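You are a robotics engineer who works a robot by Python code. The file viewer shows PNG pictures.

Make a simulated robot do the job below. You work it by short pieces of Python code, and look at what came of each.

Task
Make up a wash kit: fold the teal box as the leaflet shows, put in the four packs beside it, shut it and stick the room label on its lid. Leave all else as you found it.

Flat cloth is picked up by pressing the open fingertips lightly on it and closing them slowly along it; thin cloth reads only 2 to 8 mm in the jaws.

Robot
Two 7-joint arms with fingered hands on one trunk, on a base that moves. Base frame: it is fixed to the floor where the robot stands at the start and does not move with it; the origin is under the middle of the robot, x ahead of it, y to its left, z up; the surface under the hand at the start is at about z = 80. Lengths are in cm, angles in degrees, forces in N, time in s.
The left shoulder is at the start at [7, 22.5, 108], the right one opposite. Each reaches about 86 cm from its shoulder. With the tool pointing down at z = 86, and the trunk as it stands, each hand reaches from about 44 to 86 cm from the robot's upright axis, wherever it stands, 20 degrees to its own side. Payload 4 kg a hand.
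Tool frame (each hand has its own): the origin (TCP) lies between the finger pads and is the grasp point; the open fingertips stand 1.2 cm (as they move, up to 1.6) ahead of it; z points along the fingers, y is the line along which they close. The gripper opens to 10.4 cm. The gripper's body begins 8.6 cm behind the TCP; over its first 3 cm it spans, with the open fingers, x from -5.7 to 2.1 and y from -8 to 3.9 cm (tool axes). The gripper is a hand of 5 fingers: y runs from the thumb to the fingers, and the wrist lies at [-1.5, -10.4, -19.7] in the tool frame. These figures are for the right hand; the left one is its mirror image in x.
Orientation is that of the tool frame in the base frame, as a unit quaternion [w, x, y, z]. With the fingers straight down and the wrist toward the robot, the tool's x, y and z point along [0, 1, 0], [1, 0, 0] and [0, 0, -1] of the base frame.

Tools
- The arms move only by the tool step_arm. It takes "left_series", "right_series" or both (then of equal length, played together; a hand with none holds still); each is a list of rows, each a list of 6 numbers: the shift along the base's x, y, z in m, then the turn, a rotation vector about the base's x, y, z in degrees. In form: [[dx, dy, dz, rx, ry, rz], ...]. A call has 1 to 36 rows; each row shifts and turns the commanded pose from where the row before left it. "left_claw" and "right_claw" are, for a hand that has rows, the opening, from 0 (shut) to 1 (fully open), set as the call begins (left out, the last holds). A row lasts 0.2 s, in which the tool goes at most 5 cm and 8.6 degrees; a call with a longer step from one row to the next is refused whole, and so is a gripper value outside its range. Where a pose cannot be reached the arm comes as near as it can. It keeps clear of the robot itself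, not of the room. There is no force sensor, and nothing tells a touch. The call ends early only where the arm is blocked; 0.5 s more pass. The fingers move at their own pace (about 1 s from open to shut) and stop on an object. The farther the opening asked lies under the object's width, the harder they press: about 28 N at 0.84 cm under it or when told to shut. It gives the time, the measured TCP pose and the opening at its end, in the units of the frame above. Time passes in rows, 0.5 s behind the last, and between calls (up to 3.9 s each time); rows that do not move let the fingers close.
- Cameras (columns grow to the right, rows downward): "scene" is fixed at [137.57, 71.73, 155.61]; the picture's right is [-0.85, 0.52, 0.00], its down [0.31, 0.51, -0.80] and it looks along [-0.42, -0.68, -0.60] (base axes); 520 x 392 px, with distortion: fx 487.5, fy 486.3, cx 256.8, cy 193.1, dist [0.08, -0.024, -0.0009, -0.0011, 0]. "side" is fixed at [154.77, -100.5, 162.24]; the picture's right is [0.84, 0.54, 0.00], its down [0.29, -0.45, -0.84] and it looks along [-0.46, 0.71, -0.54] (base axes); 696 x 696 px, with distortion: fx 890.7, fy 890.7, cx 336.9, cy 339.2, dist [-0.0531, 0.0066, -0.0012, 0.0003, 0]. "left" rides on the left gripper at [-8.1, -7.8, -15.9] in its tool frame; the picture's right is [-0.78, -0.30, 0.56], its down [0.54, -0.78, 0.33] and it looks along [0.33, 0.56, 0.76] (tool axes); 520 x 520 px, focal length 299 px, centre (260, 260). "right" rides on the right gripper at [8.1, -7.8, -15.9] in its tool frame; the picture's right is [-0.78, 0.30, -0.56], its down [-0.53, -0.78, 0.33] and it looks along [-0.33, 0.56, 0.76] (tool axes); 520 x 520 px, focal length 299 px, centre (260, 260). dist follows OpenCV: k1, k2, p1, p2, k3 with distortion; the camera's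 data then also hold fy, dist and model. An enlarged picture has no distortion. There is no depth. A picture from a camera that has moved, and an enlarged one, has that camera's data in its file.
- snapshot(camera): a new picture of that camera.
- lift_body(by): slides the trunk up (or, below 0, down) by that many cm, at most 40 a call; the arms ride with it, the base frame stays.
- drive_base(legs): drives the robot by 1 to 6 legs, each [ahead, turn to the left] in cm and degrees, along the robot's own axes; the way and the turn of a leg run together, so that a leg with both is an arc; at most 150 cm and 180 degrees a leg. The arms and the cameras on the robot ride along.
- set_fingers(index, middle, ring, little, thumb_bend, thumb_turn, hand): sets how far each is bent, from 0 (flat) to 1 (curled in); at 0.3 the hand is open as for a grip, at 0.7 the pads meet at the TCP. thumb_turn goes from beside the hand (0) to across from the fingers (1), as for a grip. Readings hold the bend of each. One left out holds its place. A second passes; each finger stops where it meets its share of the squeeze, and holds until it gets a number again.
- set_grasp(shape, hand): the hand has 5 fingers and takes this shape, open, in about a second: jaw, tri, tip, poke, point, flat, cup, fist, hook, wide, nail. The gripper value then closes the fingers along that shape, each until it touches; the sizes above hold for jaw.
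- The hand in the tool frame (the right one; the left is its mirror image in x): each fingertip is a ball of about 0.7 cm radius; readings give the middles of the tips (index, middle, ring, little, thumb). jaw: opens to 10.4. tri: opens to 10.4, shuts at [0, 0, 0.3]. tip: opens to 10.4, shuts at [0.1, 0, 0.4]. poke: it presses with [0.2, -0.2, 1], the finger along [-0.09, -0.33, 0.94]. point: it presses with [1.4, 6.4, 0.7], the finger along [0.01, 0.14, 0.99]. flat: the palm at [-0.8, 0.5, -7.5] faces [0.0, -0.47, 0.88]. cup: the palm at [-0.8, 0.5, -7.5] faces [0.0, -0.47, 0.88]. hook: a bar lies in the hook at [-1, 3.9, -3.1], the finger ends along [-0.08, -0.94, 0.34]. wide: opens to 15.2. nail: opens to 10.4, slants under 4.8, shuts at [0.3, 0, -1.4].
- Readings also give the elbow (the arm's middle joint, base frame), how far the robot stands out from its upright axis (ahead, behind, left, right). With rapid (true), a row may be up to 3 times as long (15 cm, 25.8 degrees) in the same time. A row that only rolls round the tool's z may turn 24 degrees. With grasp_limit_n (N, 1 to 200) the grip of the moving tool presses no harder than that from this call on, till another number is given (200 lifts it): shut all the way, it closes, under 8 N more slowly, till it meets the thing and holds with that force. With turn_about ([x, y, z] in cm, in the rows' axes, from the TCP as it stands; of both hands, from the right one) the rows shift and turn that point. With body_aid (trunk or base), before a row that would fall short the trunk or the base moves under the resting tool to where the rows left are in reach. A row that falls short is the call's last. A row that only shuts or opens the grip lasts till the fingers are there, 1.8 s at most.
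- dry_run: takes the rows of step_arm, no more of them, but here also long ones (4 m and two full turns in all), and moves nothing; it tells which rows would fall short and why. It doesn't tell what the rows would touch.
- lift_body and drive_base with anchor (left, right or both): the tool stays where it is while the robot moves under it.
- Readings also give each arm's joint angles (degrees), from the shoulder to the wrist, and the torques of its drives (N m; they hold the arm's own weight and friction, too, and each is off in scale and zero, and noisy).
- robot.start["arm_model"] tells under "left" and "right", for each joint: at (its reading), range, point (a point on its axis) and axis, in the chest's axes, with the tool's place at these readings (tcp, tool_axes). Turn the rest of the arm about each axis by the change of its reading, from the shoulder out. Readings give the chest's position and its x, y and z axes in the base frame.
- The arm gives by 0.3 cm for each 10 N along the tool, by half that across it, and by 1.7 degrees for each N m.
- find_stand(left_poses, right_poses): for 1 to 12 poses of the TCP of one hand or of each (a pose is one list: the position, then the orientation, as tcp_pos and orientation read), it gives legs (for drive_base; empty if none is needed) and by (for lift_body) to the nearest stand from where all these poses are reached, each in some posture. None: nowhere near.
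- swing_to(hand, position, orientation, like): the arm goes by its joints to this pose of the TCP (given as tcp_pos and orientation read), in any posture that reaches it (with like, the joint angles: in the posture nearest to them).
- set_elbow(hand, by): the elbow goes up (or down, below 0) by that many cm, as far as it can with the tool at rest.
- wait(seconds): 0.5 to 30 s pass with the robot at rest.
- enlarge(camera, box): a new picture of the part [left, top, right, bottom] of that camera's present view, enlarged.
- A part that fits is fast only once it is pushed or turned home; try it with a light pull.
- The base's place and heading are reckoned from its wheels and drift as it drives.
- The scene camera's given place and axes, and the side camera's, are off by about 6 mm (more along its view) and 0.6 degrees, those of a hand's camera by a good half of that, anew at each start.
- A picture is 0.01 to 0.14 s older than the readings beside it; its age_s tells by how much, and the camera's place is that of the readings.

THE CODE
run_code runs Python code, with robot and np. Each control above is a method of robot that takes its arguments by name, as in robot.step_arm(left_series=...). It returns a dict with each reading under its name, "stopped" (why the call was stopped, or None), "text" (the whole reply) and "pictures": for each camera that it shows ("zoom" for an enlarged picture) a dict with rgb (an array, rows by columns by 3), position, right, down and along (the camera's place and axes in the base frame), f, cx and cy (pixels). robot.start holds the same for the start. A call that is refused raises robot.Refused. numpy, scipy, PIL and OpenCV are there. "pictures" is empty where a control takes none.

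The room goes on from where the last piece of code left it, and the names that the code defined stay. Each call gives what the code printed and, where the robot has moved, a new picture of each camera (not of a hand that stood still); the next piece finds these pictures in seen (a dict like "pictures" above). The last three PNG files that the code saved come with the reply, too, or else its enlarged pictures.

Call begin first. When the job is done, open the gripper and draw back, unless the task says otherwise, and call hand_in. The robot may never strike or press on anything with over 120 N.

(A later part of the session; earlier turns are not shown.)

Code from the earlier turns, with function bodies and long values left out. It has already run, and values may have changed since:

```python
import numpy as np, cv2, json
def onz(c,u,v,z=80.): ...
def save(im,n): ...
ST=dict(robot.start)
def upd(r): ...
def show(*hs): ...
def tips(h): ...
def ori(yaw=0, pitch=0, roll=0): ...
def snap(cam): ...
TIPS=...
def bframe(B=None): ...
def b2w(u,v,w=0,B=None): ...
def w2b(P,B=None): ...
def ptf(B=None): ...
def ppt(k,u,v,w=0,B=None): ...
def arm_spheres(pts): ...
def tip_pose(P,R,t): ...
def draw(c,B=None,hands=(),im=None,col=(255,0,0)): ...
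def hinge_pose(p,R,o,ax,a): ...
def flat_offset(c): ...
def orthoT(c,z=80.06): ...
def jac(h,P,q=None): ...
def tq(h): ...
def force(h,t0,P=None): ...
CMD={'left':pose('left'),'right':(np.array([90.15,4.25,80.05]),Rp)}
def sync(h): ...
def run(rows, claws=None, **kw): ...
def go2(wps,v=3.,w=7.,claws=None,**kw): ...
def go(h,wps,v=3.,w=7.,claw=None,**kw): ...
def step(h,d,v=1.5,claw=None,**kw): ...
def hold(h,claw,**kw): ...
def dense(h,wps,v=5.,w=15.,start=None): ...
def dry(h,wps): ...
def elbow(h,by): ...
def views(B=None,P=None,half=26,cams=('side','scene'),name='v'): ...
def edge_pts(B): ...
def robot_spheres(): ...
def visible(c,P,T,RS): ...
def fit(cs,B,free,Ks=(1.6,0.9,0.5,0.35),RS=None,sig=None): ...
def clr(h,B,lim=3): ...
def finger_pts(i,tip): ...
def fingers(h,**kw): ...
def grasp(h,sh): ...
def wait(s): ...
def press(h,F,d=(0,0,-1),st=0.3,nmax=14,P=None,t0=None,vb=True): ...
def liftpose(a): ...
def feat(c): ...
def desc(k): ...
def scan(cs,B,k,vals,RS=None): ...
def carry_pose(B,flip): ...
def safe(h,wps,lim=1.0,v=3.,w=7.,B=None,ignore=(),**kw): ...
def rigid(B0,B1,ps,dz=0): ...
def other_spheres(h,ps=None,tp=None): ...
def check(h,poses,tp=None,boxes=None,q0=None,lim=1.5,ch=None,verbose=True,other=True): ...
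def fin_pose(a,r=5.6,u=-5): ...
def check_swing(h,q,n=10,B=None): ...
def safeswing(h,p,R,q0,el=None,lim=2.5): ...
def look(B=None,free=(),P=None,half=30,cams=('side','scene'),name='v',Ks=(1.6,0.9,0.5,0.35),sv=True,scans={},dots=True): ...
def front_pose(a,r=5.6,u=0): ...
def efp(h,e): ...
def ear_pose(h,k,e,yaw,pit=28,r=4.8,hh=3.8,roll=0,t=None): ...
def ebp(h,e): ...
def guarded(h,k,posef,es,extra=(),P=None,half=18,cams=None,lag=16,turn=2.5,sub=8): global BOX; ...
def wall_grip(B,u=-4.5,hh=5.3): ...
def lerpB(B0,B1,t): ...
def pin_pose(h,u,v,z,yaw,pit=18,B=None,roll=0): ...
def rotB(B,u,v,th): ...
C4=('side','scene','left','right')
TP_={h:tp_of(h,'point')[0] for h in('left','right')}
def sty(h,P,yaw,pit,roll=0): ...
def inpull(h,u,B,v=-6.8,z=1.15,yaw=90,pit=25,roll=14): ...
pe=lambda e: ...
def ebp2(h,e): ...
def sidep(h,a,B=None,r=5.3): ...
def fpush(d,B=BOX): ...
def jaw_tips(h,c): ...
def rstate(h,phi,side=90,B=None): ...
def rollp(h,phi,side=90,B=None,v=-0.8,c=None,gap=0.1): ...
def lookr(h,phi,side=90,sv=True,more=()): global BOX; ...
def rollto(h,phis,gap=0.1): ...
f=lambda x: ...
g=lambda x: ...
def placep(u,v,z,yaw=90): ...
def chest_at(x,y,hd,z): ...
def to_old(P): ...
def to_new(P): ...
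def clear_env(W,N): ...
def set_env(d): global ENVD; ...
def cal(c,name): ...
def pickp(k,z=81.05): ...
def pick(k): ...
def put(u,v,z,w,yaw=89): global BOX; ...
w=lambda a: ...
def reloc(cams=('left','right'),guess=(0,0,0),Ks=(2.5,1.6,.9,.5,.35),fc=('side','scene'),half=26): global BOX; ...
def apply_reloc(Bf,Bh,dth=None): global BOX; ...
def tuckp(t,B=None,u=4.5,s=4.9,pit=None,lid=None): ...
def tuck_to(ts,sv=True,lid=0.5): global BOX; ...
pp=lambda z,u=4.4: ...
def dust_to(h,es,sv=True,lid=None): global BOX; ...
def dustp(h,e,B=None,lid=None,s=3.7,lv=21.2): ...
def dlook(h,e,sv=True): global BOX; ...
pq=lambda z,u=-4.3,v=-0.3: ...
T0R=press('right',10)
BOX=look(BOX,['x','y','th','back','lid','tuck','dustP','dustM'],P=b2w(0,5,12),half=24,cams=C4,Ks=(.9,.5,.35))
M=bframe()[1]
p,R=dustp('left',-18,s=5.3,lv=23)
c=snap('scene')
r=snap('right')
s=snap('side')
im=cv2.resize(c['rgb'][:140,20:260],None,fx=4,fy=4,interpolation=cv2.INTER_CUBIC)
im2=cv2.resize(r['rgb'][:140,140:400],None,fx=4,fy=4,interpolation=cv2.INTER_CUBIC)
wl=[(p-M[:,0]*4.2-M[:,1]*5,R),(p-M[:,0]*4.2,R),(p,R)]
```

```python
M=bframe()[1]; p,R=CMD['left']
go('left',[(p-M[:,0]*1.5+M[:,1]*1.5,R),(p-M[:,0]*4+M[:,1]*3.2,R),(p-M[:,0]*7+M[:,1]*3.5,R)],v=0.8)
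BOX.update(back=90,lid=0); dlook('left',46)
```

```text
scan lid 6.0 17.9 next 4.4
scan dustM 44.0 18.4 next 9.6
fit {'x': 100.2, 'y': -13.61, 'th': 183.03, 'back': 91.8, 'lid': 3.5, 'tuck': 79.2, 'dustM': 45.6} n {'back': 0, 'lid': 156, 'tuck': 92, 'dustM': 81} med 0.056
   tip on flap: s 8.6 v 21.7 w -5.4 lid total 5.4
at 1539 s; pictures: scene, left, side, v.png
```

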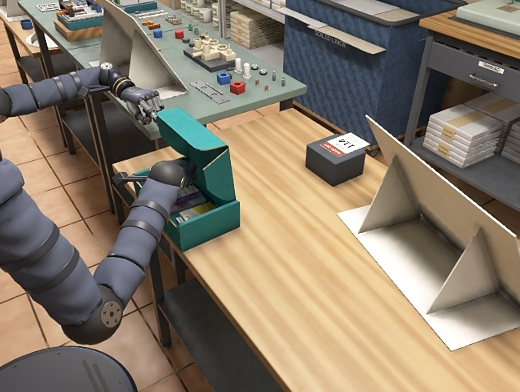

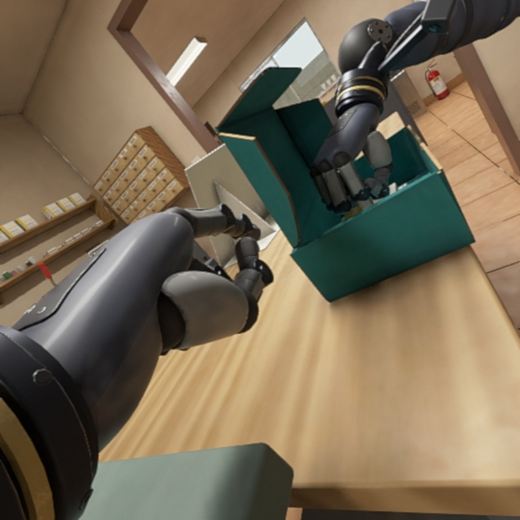

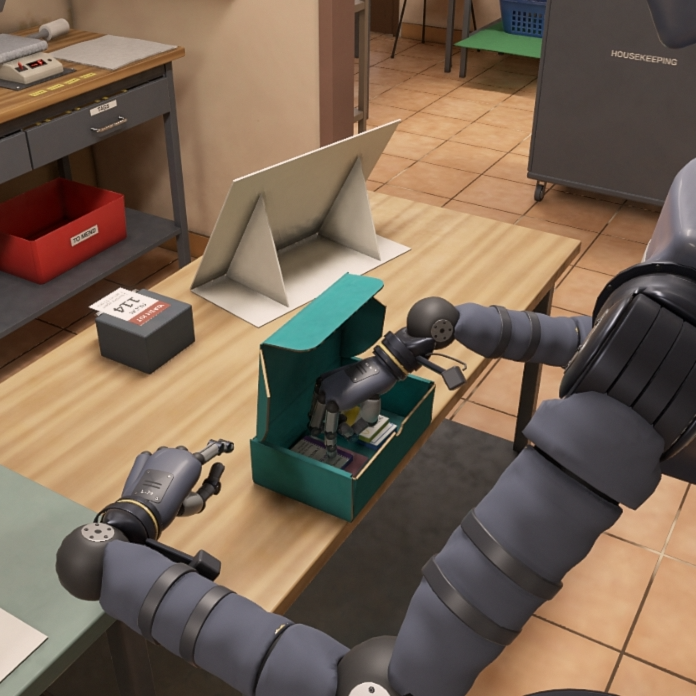

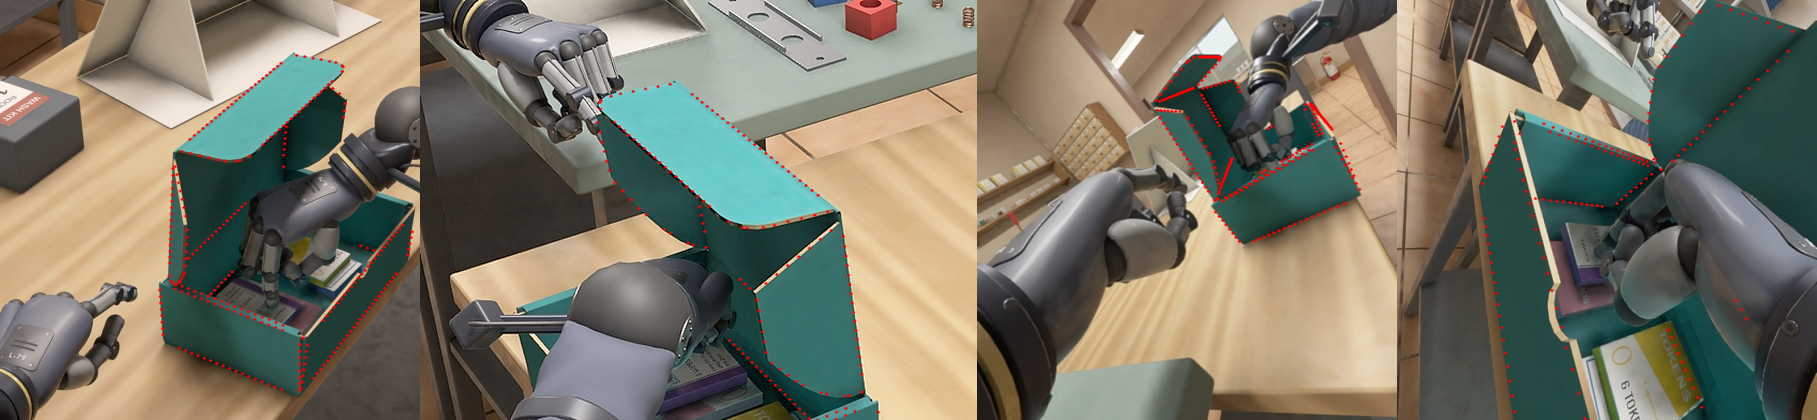

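```python
for l in (3.5,-3): print(l,clr('right',dict(BOX,lid=l,dustM=118)))
B0=dict(BOX)
p,R=dustp('left',22)
safe('left',[(p-M[:,0]*3,R),(p,R)],lim=0.6,ignore=('gleaf',),v=2)
go('left',[dustp('left',e,B0,lid=l) for e,l in ((42,3.5),(58,4.5),(74,3.5),(88,1))],v=0.7,w=4)
dlook('left',88)
```

```text
3.5 {'base': (2.36, 'index3'), 'front': (1.39, 'thumb0'), 'lid': (2.83, 'palm'), 'dustP': (2.94, 'cuff'), 'dustM': (2.94, 'middle1')}
-3 {'base': (2.36, 'index3'), 'front': (1.39, 'thumb0')}
scan lid 5.0 18.0 next 4.3
scan dustM 86.0 17.7 next 9.2
fit {'x': 100.24, 'y': -13.58, 'th': 183.12, 'back': 92.1, 'lid': 4.8, 'tuck': 78.6, 'dustM': 86.9} n {'back': 0, 'lid': 139, 'tuck': 111, 'dustM': 66} med 0.06
   tip on flap: s 3.3 v 21.3 w -1.0 lid total 6.8
at 1543 s; pictures: scene, left, side, v.png
```

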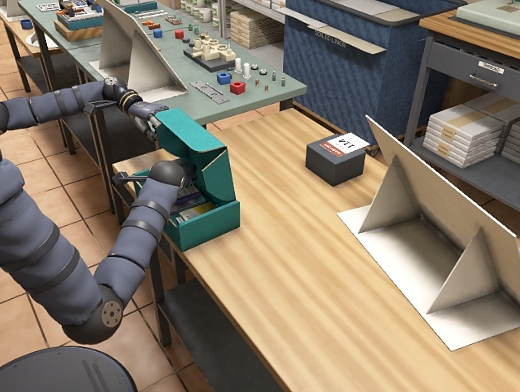

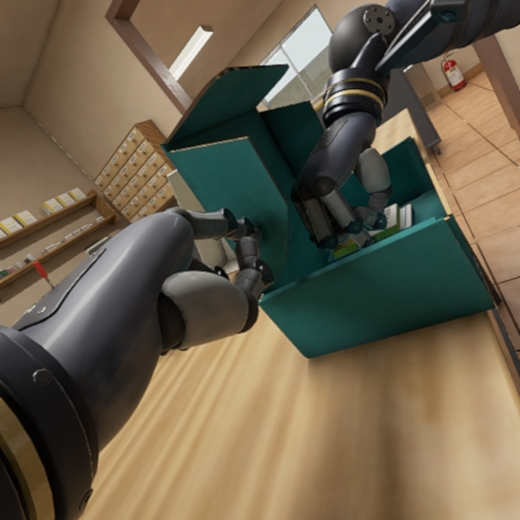

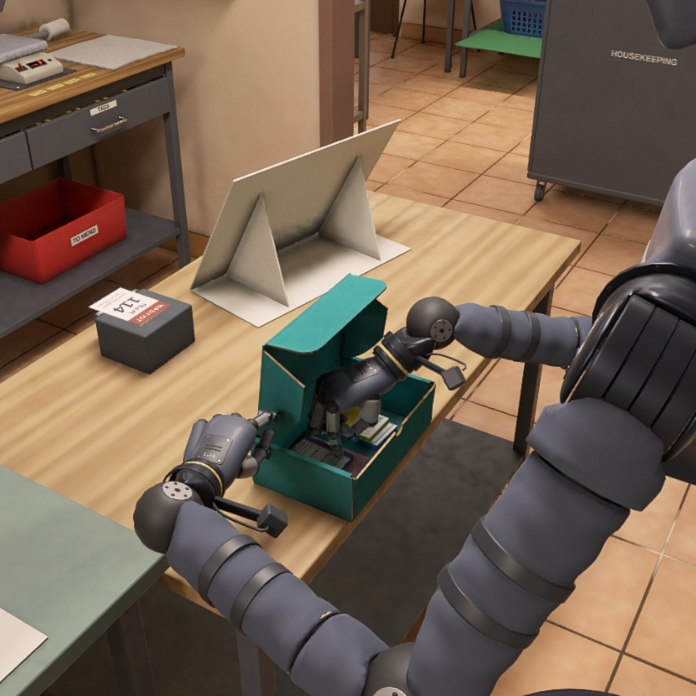

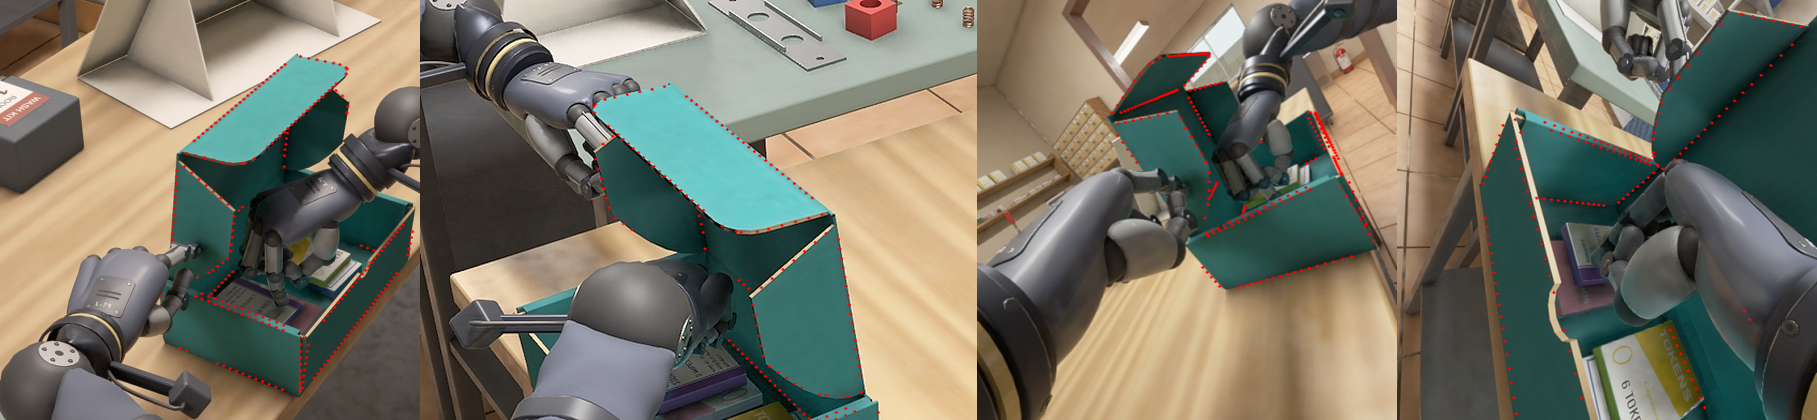

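```python
B1=dict(BOX,lid=2)
go('left',[dustp('left',e,B1,s=3.6) for e in (97,106,115)],v=0.6,w=4)
dlook('left',113,sv=False)
wait(7); dlook('left',BOX['dustM'])
```

```text
scan lid 2.0 17.5 next 4.4
scan dustM 115.0 16.8 next 8.2
fit {'x': 100.23, 'y': -13.55, 'th': 183.17, 'back': 92.0, 'lid': 2.4, 'tuck': 79.1, 'dustM': 115.8} n {'back': 0, 'lid': 142, 'tuck': 111, 'dustM': 61} med 0.045
   tip on flap: s 3.7 v 21.1 w -1.2 lid total 4.4
scan lid 1.0 18.0 next 6.7
scan dustM 115.7748707498473 17.3 next 8.2
fit {'x': 100.24, 'y': -13.54, 'th': 183.08, 'back': 91.6, 'lid': 1.2, 'tuck': 78.5, 'dustM': 115.2} n {'back': 0, 'lid': 140, 'tuck': 111, 'dustM': 61} med 0.056
   tip on flap: s 3.9 v 21.2 w -1.0 lid total 2.8
at 1551 s; pictures: scene, left, side, v.png
```

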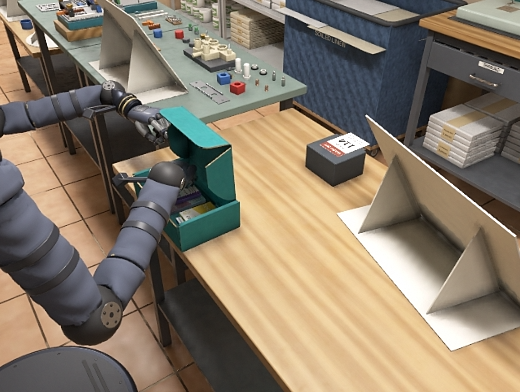

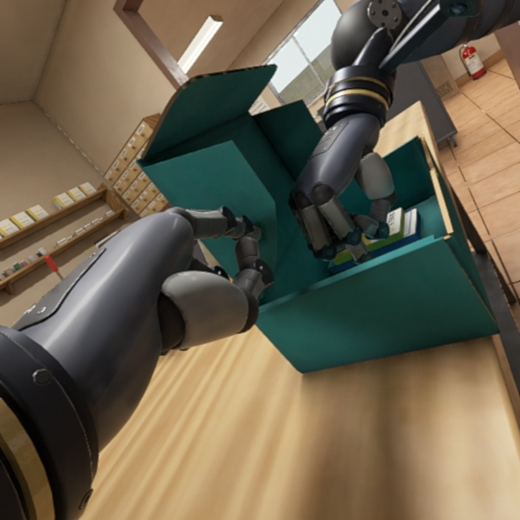

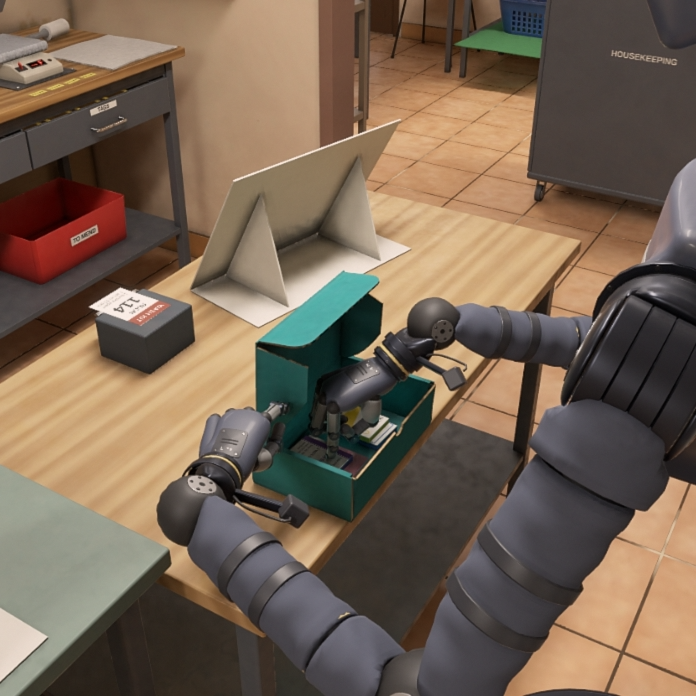

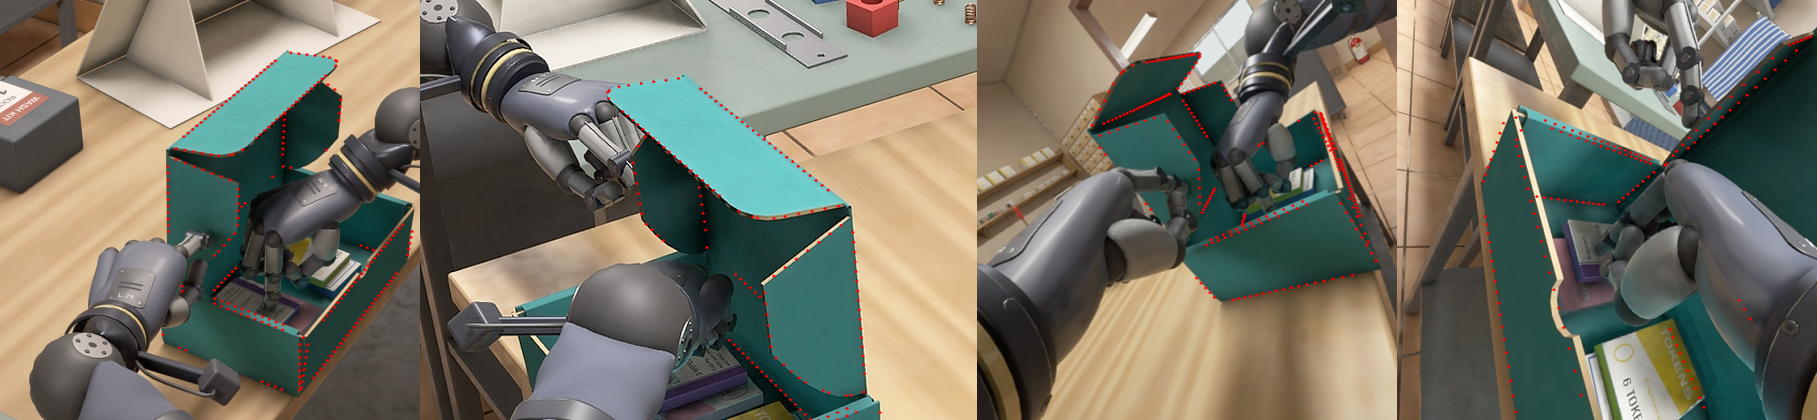

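```python
wait(12)
step('left',-M[:,0]*4,v=0.7)
dlook('left',89)
```

```text
scan lid 1.0 18.2 next 5.6
scan dustM 89.0 18.5 next 10.9
fit {'x': 100.25, 'y': -13.43, 'th': 183.01, 'back': 91.6, 'lid': 0.3, 'tuck': 78.6, 'dustM': 89.5} n {'back': 0, 'lid': 149, 'tuck': 111, 'dustM': 81} med 0.051
   tip on flap: s 4.3 v 21.1 w -3.4 lid total 2.0
at 1565 s; pictures: scene, left, side, v.png
```

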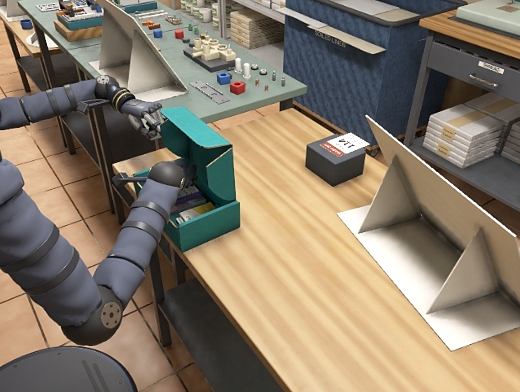

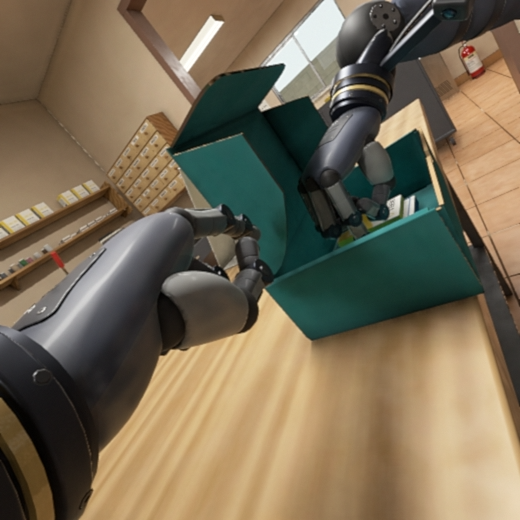

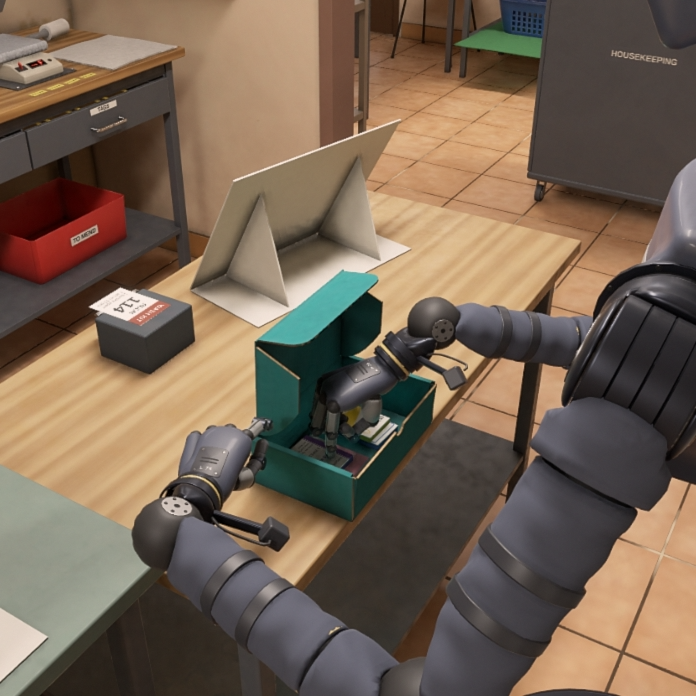

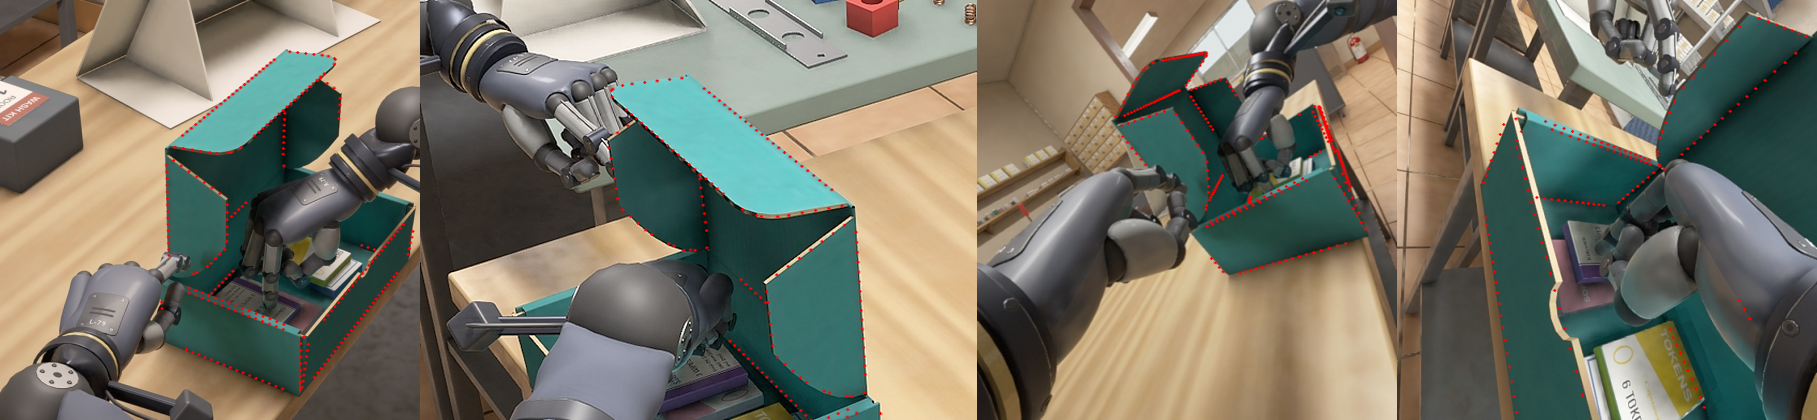

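```python
step('left',-M[:,0]*4-M[:,1]*4,v=2)
step('right',[0,0,1.5],v=1)
safe('right',[pq(86.5,-4,-1.5),pq(91,-2,-4.5),pq(92,2,-12),(b2w(3,-15,8),ori(35,40))],lim=0.7)
BOX=look(BOX,['x','y','th','back','lid','tuck','dustP','dustM','front'],P=b2w(0,3,10),half=24,cams=C4,Ks=(.9,.5,.35),sv=False)
tk=np.array(ST['right_fingertips'][0])
def fpushR(d,B): return tip_pose(ppt('front',0,-7.7-3.8,-0.9,B)+bframe(B)[1][:,1]*d,ori(20,58),tk)
B0=dict(BOX)
safe('right',[fpushR(-3.5,B0),fpushR(-0.4,B0)],lim=0.15)
go('right',[fpushR(2.5,B0)],v=0.5)
B=look(dict(BOX,x=BOX['x']-2),['x','y','th','front'],P=b2w(0,3,10),half=24,cams=C4,scans={'front':(80,96)}); show('right')
```

```text
fit {'x': 100.22, 'y': -13.52, 'th': 183.0, 'back': 92.0, 'lid': -0.1, 'tuck': 78.1, 'dustP': 91.2, 'dustM': 89.1, 'front': 84.1} n {'back': 13, 'lid': 172, 'tuck': 144, 'dustP': 65, 'dustM': 82, 'front': 144} med 0.056
scan front 90.0 18.8 next 7.3
fit {'x': 97.74, 'y': -13.67, 'th': 185.67, 'front': 88.3} n {'front': 118} med 0.063
right [107.07 -12.72  83.81] z [-0.8  -0.29 -0.53] y [-0.5  -0.18  0.85] w 0.0 J [-29.2, 2.0, -21.6, 107.1, 6.6, 16.2, -15.3] el [154.84, 8.8, 92.81]
at 1574 s; pictures: scene, right, left, side, v.png
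```

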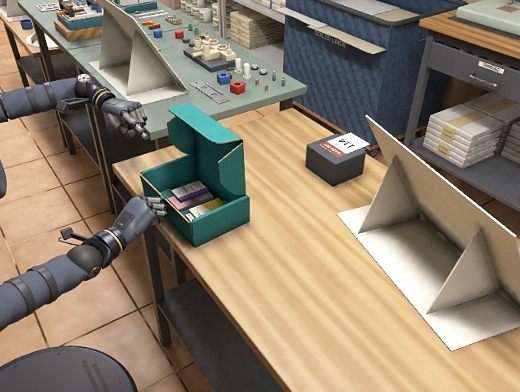

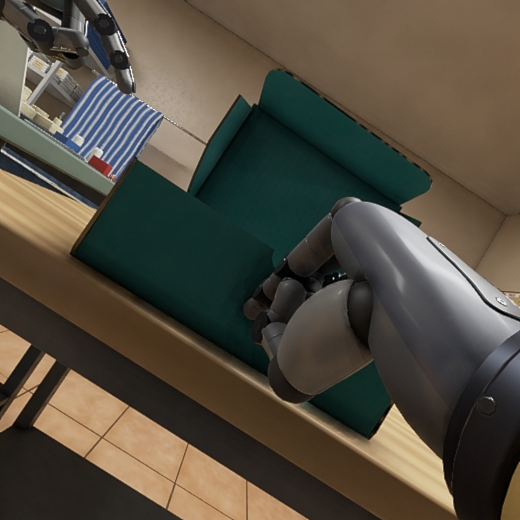

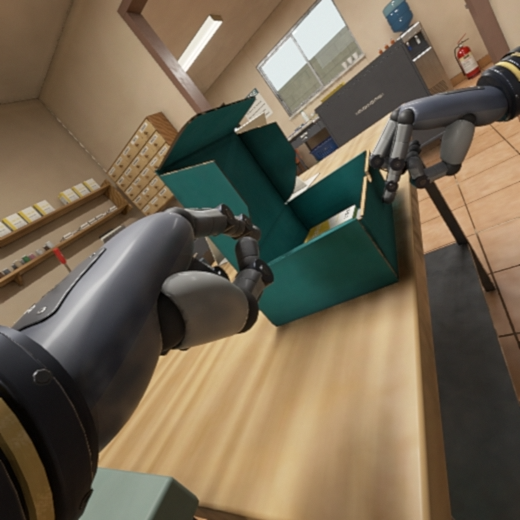

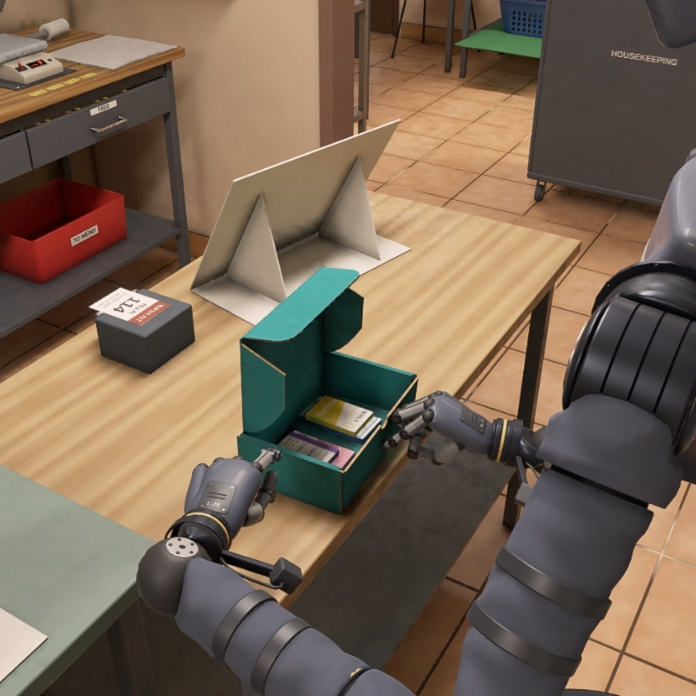

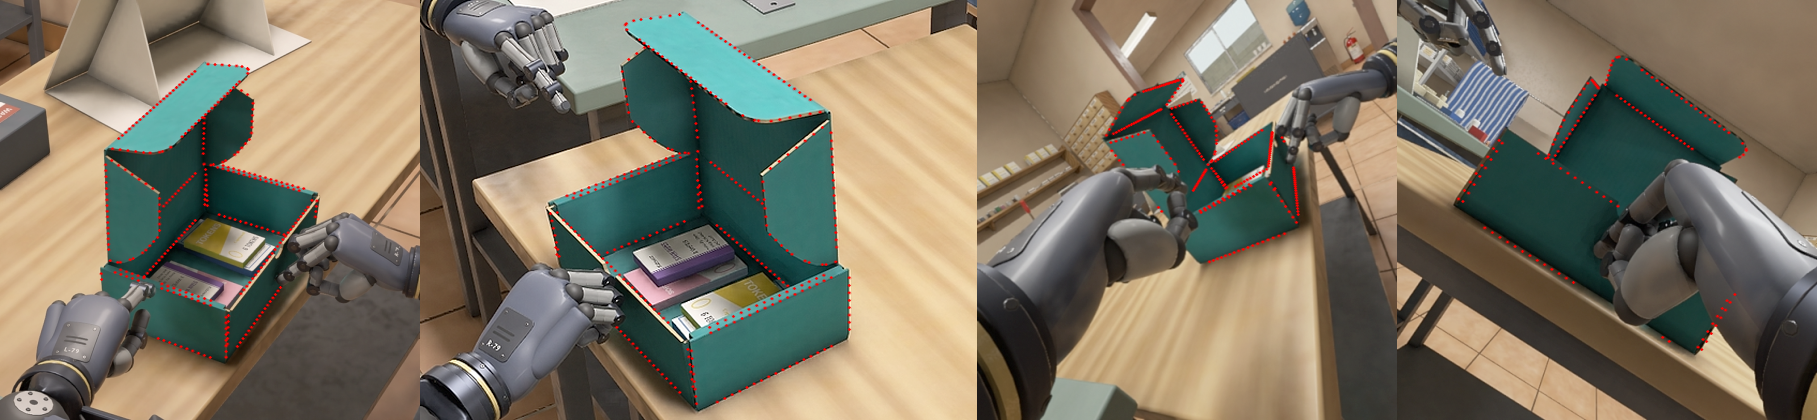

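```python
BOX=dict(B)
print({k:(round(v,2) if isinstance(v,(int,float)) else v) for k,v in BOX.items()})
import inspect
show()
cs={c:snap(c) for c in C4}
```

```text
{'x': 97.74, 'y': -13.67, 'th': 185.67, 'z': 80.0, 'front': 88.3, 'back': 92.02, 'lid': -0.07, 'tuck': 78.06, 'ebP': 90, 'efP': 90, 'dustP': 91.2, 'sideP': 89.72, 'topP': 90, 'inP': 90, 'ebM': 90, 'efM': 90, 'dustM': 89.07, 'sideM': 90.0, 'topM': 90, 'inM': 90}
left [102.5  -37.02  89.1 ] z [-0.22  0.57 -0.79] y [-0.28  0.74  0.61] w 9.58 J [4.6, 39.9, -6.8, 94.9, 111.7, -65.7, -78.4] el [139.19, -58.27, 97.79]
right [107.07 -12.72  83.81] z [-0.8  -0.29 -0.53] y [-0.5  -0.18  0.85] w 0.0 J [-29.2, 2.0, -21.6, 107.1, 6.6, 16.2, -15.3] el [154.84, 8.8, 92.81]
at 1574 s; pictures: none, as the robot has not moved
```

```python
B=look(BOX,free=('x','y','th','front','back','lid','tuck','dustP','dustM'),cams=C4)
print({k:round(v,2) for k,v in B.items()})
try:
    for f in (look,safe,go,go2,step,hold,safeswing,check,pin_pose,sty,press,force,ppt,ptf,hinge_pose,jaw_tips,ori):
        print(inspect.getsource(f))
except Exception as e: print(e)
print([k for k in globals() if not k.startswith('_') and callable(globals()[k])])
```

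```text
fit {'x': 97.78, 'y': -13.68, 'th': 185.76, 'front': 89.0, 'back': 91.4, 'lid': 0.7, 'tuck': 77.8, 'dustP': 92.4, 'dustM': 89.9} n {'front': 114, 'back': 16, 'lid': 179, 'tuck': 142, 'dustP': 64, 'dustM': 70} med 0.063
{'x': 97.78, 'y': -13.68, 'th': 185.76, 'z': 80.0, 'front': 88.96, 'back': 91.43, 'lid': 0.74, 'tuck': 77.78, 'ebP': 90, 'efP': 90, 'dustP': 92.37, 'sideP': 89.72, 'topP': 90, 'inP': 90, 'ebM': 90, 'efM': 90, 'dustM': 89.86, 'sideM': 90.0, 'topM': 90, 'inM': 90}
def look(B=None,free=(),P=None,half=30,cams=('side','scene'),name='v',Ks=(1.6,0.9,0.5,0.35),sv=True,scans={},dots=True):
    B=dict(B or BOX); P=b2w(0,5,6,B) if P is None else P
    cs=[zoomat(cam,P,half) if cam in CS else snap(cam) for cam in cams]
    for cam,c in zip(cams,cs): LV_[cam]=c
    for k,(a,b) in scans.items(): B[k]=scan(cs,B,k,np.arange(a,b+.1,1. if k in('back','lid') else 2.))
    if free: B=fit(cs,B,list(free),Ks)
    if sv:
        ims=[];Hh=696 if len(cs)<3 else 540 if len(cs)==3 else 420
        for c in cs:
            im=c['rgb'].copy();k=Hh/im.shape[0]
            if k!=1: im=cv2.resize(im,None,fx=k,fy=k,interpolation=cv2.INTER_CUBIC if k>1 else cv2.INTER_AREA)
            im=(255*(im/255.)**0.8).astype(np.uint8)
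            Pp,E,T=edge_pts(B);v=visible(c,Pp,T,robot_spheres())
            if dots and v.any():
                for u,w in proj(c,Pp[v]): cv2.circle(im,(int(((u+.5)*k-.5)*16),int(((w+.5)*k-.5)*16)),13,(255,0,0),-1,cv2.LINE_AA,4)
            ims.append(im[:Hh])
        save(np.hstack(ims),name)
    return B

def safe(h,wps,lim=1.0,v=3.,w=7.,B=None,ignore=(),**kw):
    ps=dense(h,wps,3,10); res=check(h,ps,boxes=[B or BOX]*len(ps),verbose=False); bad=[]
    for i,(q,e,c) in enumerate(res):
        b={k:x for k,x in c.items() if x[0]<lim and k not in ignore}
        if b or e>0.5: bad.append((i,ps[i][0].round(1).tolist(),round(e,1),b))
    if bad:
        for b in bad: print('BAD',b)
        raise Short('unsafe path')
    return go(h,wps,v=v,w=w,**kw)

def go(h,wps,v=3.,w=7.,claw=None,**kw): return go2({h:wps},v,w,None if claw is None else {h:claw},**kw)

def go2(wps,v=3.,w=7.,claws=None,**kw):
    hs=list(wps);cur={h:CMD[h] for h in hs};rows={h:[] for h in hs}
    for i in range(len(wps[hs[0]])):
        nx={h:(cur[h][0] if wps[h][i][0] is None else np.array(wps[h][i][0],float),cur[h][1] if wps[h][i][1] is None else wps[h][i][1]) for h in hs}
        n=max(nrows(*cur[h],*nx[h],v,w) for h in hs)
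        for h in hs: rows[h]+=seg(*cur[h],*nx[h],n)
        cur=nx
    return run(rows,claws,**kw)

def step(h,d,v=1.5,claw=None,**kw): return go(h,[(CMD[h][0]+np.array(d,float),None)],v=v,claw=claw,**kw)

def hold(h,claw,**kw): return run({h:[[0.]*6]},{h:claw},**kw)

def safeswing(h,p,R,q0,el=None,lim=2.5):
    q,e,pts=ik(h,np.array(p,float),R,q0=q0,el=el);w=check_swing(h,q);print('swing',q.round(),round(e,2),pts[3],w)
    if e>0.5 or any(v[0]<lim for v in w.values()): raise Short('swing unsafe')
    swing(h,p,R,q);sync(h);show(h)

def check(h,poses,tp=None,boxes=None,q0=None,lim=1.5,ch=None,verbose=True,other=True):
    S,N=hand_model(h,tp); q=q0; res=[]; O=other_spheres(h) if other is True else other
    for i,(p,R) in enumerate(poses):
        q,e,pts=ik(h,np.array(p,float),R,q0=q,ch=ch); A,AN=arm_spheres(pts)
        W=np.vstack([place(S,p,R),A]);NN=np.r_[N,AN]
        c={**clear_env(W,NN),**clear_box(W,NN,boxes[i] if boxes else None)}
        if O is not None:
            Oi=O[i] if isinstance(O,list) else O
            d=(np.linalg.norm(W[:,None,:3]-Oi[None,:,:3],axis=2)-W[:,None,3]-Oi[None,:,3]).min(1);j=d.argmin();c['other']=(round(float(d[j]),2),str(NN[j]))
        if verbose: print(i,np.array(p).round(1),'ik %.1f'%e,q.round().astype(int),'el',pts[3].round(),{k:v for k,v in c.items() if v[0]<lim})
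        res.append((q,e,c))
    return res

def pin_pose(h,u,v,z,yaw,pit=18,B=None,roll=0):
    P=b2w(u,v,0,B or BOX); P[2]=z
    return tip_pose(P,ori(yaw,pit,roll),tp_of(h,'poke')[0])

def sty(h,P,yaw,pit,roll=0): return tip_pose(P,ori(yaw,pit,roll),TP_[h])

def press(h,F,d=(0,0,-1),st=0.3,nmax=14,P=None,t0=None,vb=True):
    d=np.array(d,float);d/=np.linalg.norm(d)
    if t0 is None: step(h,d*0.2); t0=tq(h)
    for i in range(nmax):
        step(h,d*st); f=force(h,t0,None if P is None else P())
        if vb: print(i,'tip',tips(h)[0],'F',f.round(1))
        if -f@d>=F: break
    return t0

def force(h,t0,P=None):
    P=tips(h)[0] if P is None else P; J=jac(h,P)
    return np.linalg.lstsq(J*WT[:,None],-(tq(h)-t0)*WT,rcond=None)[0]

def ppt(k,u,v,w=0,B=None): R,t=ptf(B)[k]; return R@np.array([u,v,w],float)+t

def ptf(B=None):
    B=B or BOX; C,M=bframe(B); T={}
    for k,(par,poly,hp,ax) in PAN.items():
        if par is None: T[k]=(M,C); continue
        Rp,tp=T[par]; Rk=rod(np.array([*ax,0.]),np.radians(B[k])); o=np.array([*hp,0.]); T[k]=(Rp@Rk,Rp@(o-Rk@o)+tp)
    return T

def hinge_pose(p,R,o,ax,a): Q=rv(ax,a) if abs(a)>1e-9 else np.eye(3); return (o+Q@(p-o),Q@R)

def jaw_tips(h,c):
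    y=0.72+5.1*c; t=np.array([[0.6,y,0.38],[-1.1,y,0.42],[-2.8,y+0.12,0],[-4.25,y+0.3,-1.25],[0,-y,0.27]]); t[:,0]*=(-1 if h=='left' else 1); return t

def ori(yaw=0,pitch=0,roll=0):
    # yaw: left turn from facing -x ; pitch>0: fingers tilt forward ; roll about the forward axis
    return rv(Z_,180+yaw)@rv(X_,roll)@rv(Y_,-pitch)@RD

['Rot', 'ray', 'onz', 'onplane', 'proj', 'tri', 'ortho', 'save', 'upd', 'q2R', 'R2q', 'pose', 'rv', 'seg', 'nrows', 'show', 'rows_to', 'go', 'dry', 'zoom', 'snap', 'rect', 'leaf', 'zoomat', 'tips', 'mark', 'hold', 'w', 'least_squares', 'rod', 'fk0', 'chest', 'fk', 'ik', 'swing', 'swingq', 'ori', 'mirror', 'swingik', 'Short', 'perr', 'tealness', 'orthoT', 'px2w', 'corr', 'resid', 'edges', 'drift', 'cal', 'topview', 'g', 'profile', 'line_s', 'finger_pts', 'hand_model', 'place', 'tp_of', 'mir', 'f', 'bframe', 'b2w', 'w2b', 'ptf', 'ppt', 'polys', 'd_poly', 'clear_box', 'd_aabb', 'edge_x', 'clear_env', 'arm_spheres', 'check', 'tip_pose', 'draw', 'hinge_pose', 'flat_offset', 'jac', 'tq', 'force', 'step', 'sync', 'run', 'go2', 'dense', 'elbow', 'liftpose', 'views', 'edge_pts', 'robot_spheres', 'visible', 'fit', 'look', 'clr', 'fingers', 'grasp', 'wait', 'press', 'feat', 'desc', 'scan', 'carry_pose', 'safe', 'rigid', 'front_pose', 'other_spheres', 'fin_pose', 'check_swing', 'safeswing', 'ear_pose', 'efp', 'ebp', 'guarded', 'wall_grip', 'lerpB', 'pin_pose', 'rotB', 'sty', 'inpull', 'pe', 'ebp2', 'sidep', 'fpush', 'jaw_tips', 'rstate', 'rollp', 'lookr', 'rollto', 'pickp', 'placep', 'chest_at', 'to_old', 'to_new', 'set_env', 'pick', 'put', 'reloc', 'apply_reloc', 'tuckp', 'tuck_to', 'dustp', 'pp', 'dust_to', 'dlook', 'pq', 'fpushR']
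at 1574 s; pictures: v.png
```

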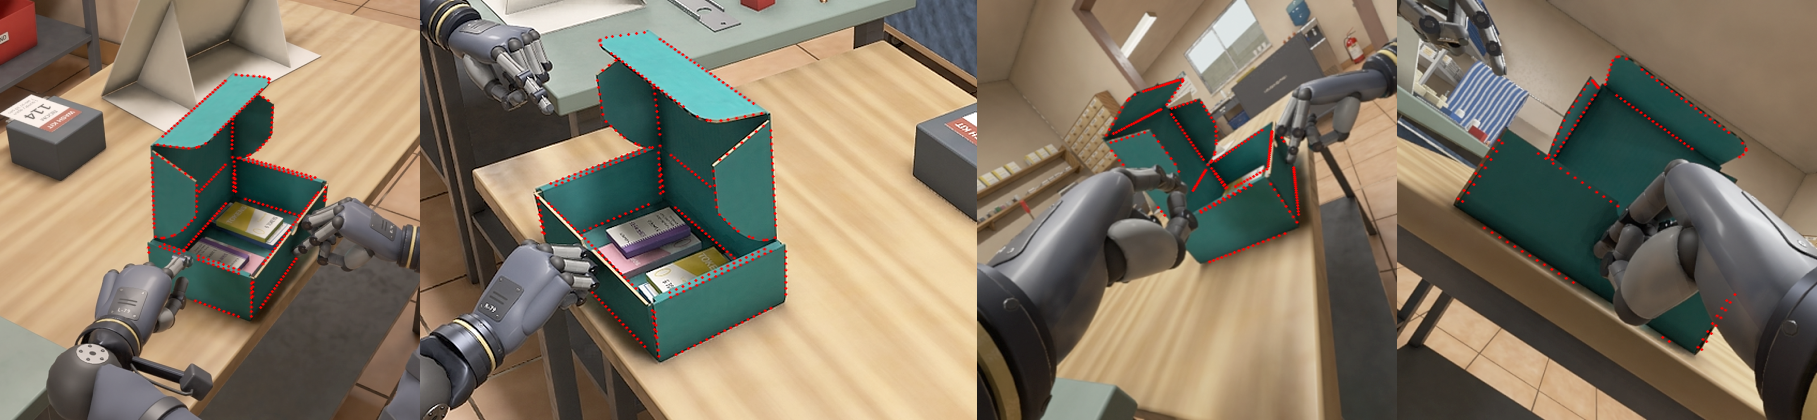

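```python
BOX=dict(B)
print(w2b(tips('right')[0],BOX), tips('right'))
print(TIPS.keys(), TP_)
print(ST.keys())
```

```text
[-0.24 -9.04  3.78] [[106.8  -13.01  83.78]
 [110.65 -10.45  85.91]
 [110.9   -8.63  86.08]
 [111.08  -7.24  86.34]
 [110.74 -12.09  85.67]]
dict_keys(['flat', 'poke', 'point', 'jaw']) {'left': array([-1.37,  6.3 ,  0.  ]), 'right': array([1.37, 6.3 , 0.  ])}
dict_keys(['stopped', 'text', 'time_s', 'left_tcp_pos', 'left_orientation', 'left_grip_width', 'left_shape', 'left_bend', 'left_fingertips', 'left_joint angles', 'left_joint torques', 'left_elbow', 'right_tcp_pos', 'right_orientation', 'right_grip_width', 'right_shape', 'right_bend', 'right_fingertips', 'right_joint angles', 'right_joint torques', 'right_elbow', 'trunk travel left (down, up)', 'robot x, y, heading', 'stands out', 'chest position', 'chest axes', 'pictures', 'arm_model', "left joints allow a turn about the tool's z of", "right joints allow a turn about the tool's z of", 'cut short', 'left hand out of reach, approached as far as the arm can', 'right hand out of reach, approached as far as the arm can'])
at 1574 s; pictures: none, as the robot has not moved
```

```python
M=bframe(BOX)[1]
step('right',-M[:,1]*1.0)
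step('right',-M[:,0]*1.3)
p0=CMD['right'][0].copy()
safe('right',[(p0+np.array([-4.2,0,0]),None)],v=0.6,ignore=('front','packs','efP','efM'))
show('right')
B=look(dict(BOX,x=BOX['x']-2.8),free=('x','y','th','front','back','lid','tuck'),cams=C4,Ks=(2.5,1.6,.9,.5,.35))
print(w2b(tips('right')[0],B))
```

```text
right [103.9  -13.97  83.59] z [-0.79 -0.29 -0.53] y [-0.5  -0.18  0.85] w 0.0 J [-23.9, -0.2, -21.4, 103.6, 6.5, 13.9, -15.2] el [151.91, 7.49, 91.8]
fit {'x': 94.82, 'y': -13.82, 'th': 182.34, 'front': 84.5, 'back': 91.5, 'lid': 0.8, 'tuck': 77.8} n {'front': 102, 'back': 13, 'lid': 170, 'tuck': 144} med 0.062
[-0.87 -9.03  3.27]
at 1577 s; pictures: scene, right, side, v.png
```

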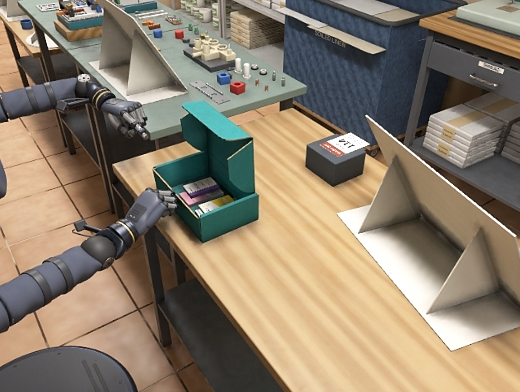

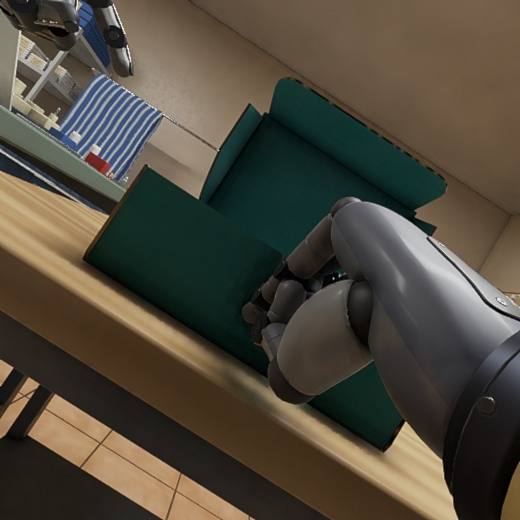

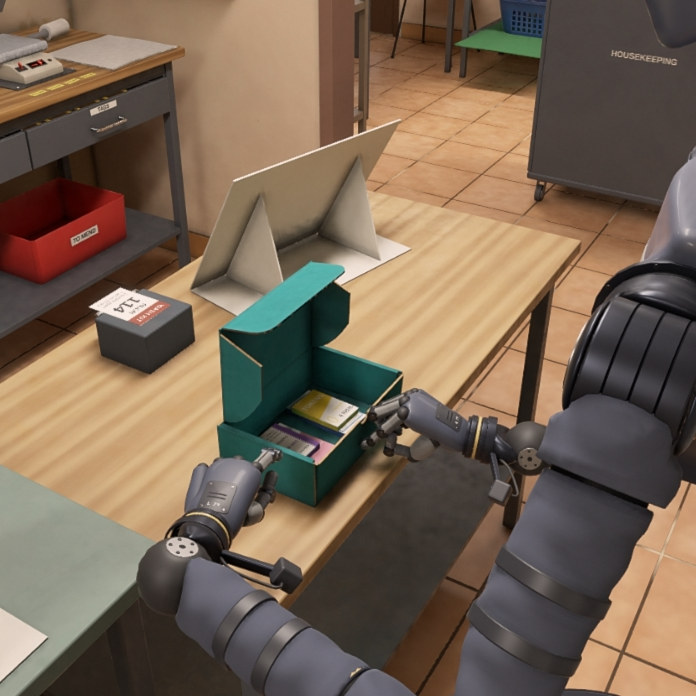

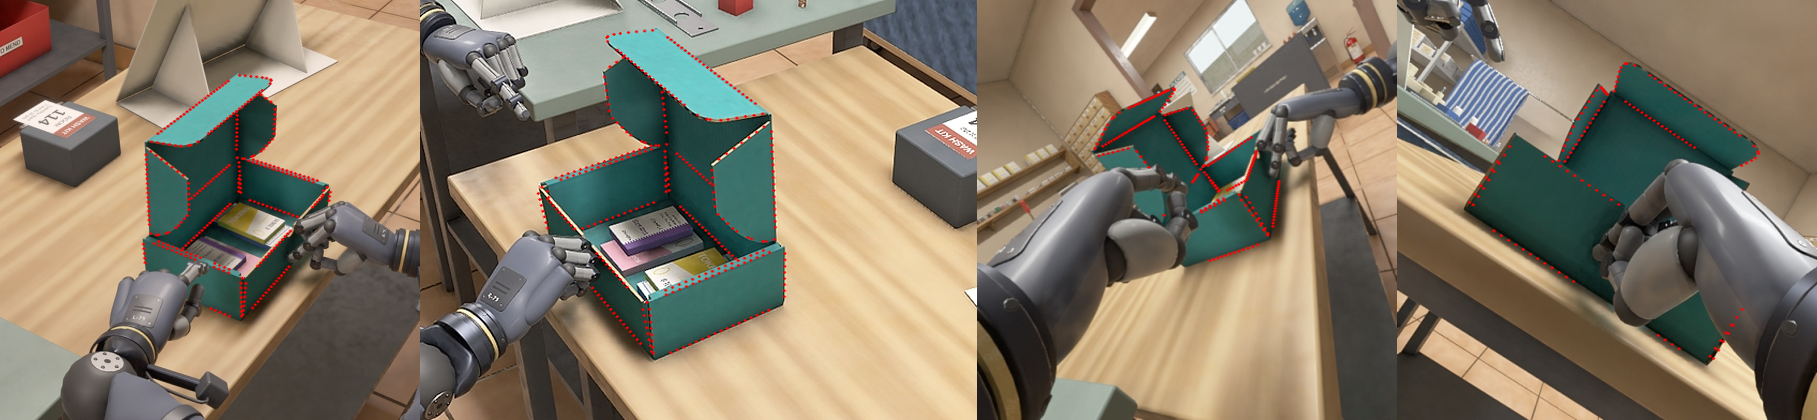

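```python
BOX=dict(B)
step('right',[3.5,0,1.0],v=1.2)
print(clr('right',BOX),clr('left',BOX))
r=upd(robot.lift_body(by=9)); sync('left'); sync('right'); show(); print(ST['chest position'],ST['robot x, y, heading'])
BOX=look(BOX,free=('x','y','th','front','back','lid','tuck','dustP','dustM'),cams=('side','scene'),sv=False)
Bf,Bh=reloc()
```

```text
{} {}
left [102.36 -36.98  97.93] z [-0.22  0.57 -0.79] y [-0.28  0.74  0.62] w 9.58 J [4.6, 39.9, -6.7, 95.0, 111.6, -65.8, -78.3] el [139.41, -58.36, 106.53]
right [107.14 -13.96  93.66] z [-0.8  -0.29 -0.53] y [-0.5  -0.18  0.85] w 0.0 J [-30.0, 0.0, -22.3, 108.8, 5.1, 14.6, -16.1] el [155.1, 7.8, 102.01]
[148.28, -14.44, 131.64] [148.37, -14.51, -177.1]
fit {'x': 94.81, 'y': -13.85, 'th': 182.27, 'front': 84.4, 'back': 92.1, 'lid': -0.4, 'tuck': 79.8, 'dustP': 91.6, 'dustM': 92.2} n {'front': 66, 'back': 7, 'lid': 91, 'tuck': 74, 'dustP': 42, 'dustM': 29} med 0.034
fit {'x': 94.81, 'y': -13.83, 'th': 182.19} n {} med 0.034
fit {'x': 94.64, 'y': -13.35, 'th': 182.95} n {} med 0.063
fit {'x': 94.28, 'y': -14.0, 'th': 181.28} n {} med 0.086
fit {'x': 94.63, 'y': -13.62, 'th': 182.57} n {} med 0.101
at 1580 s; pictures: scene, right, left, side, v.png
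```

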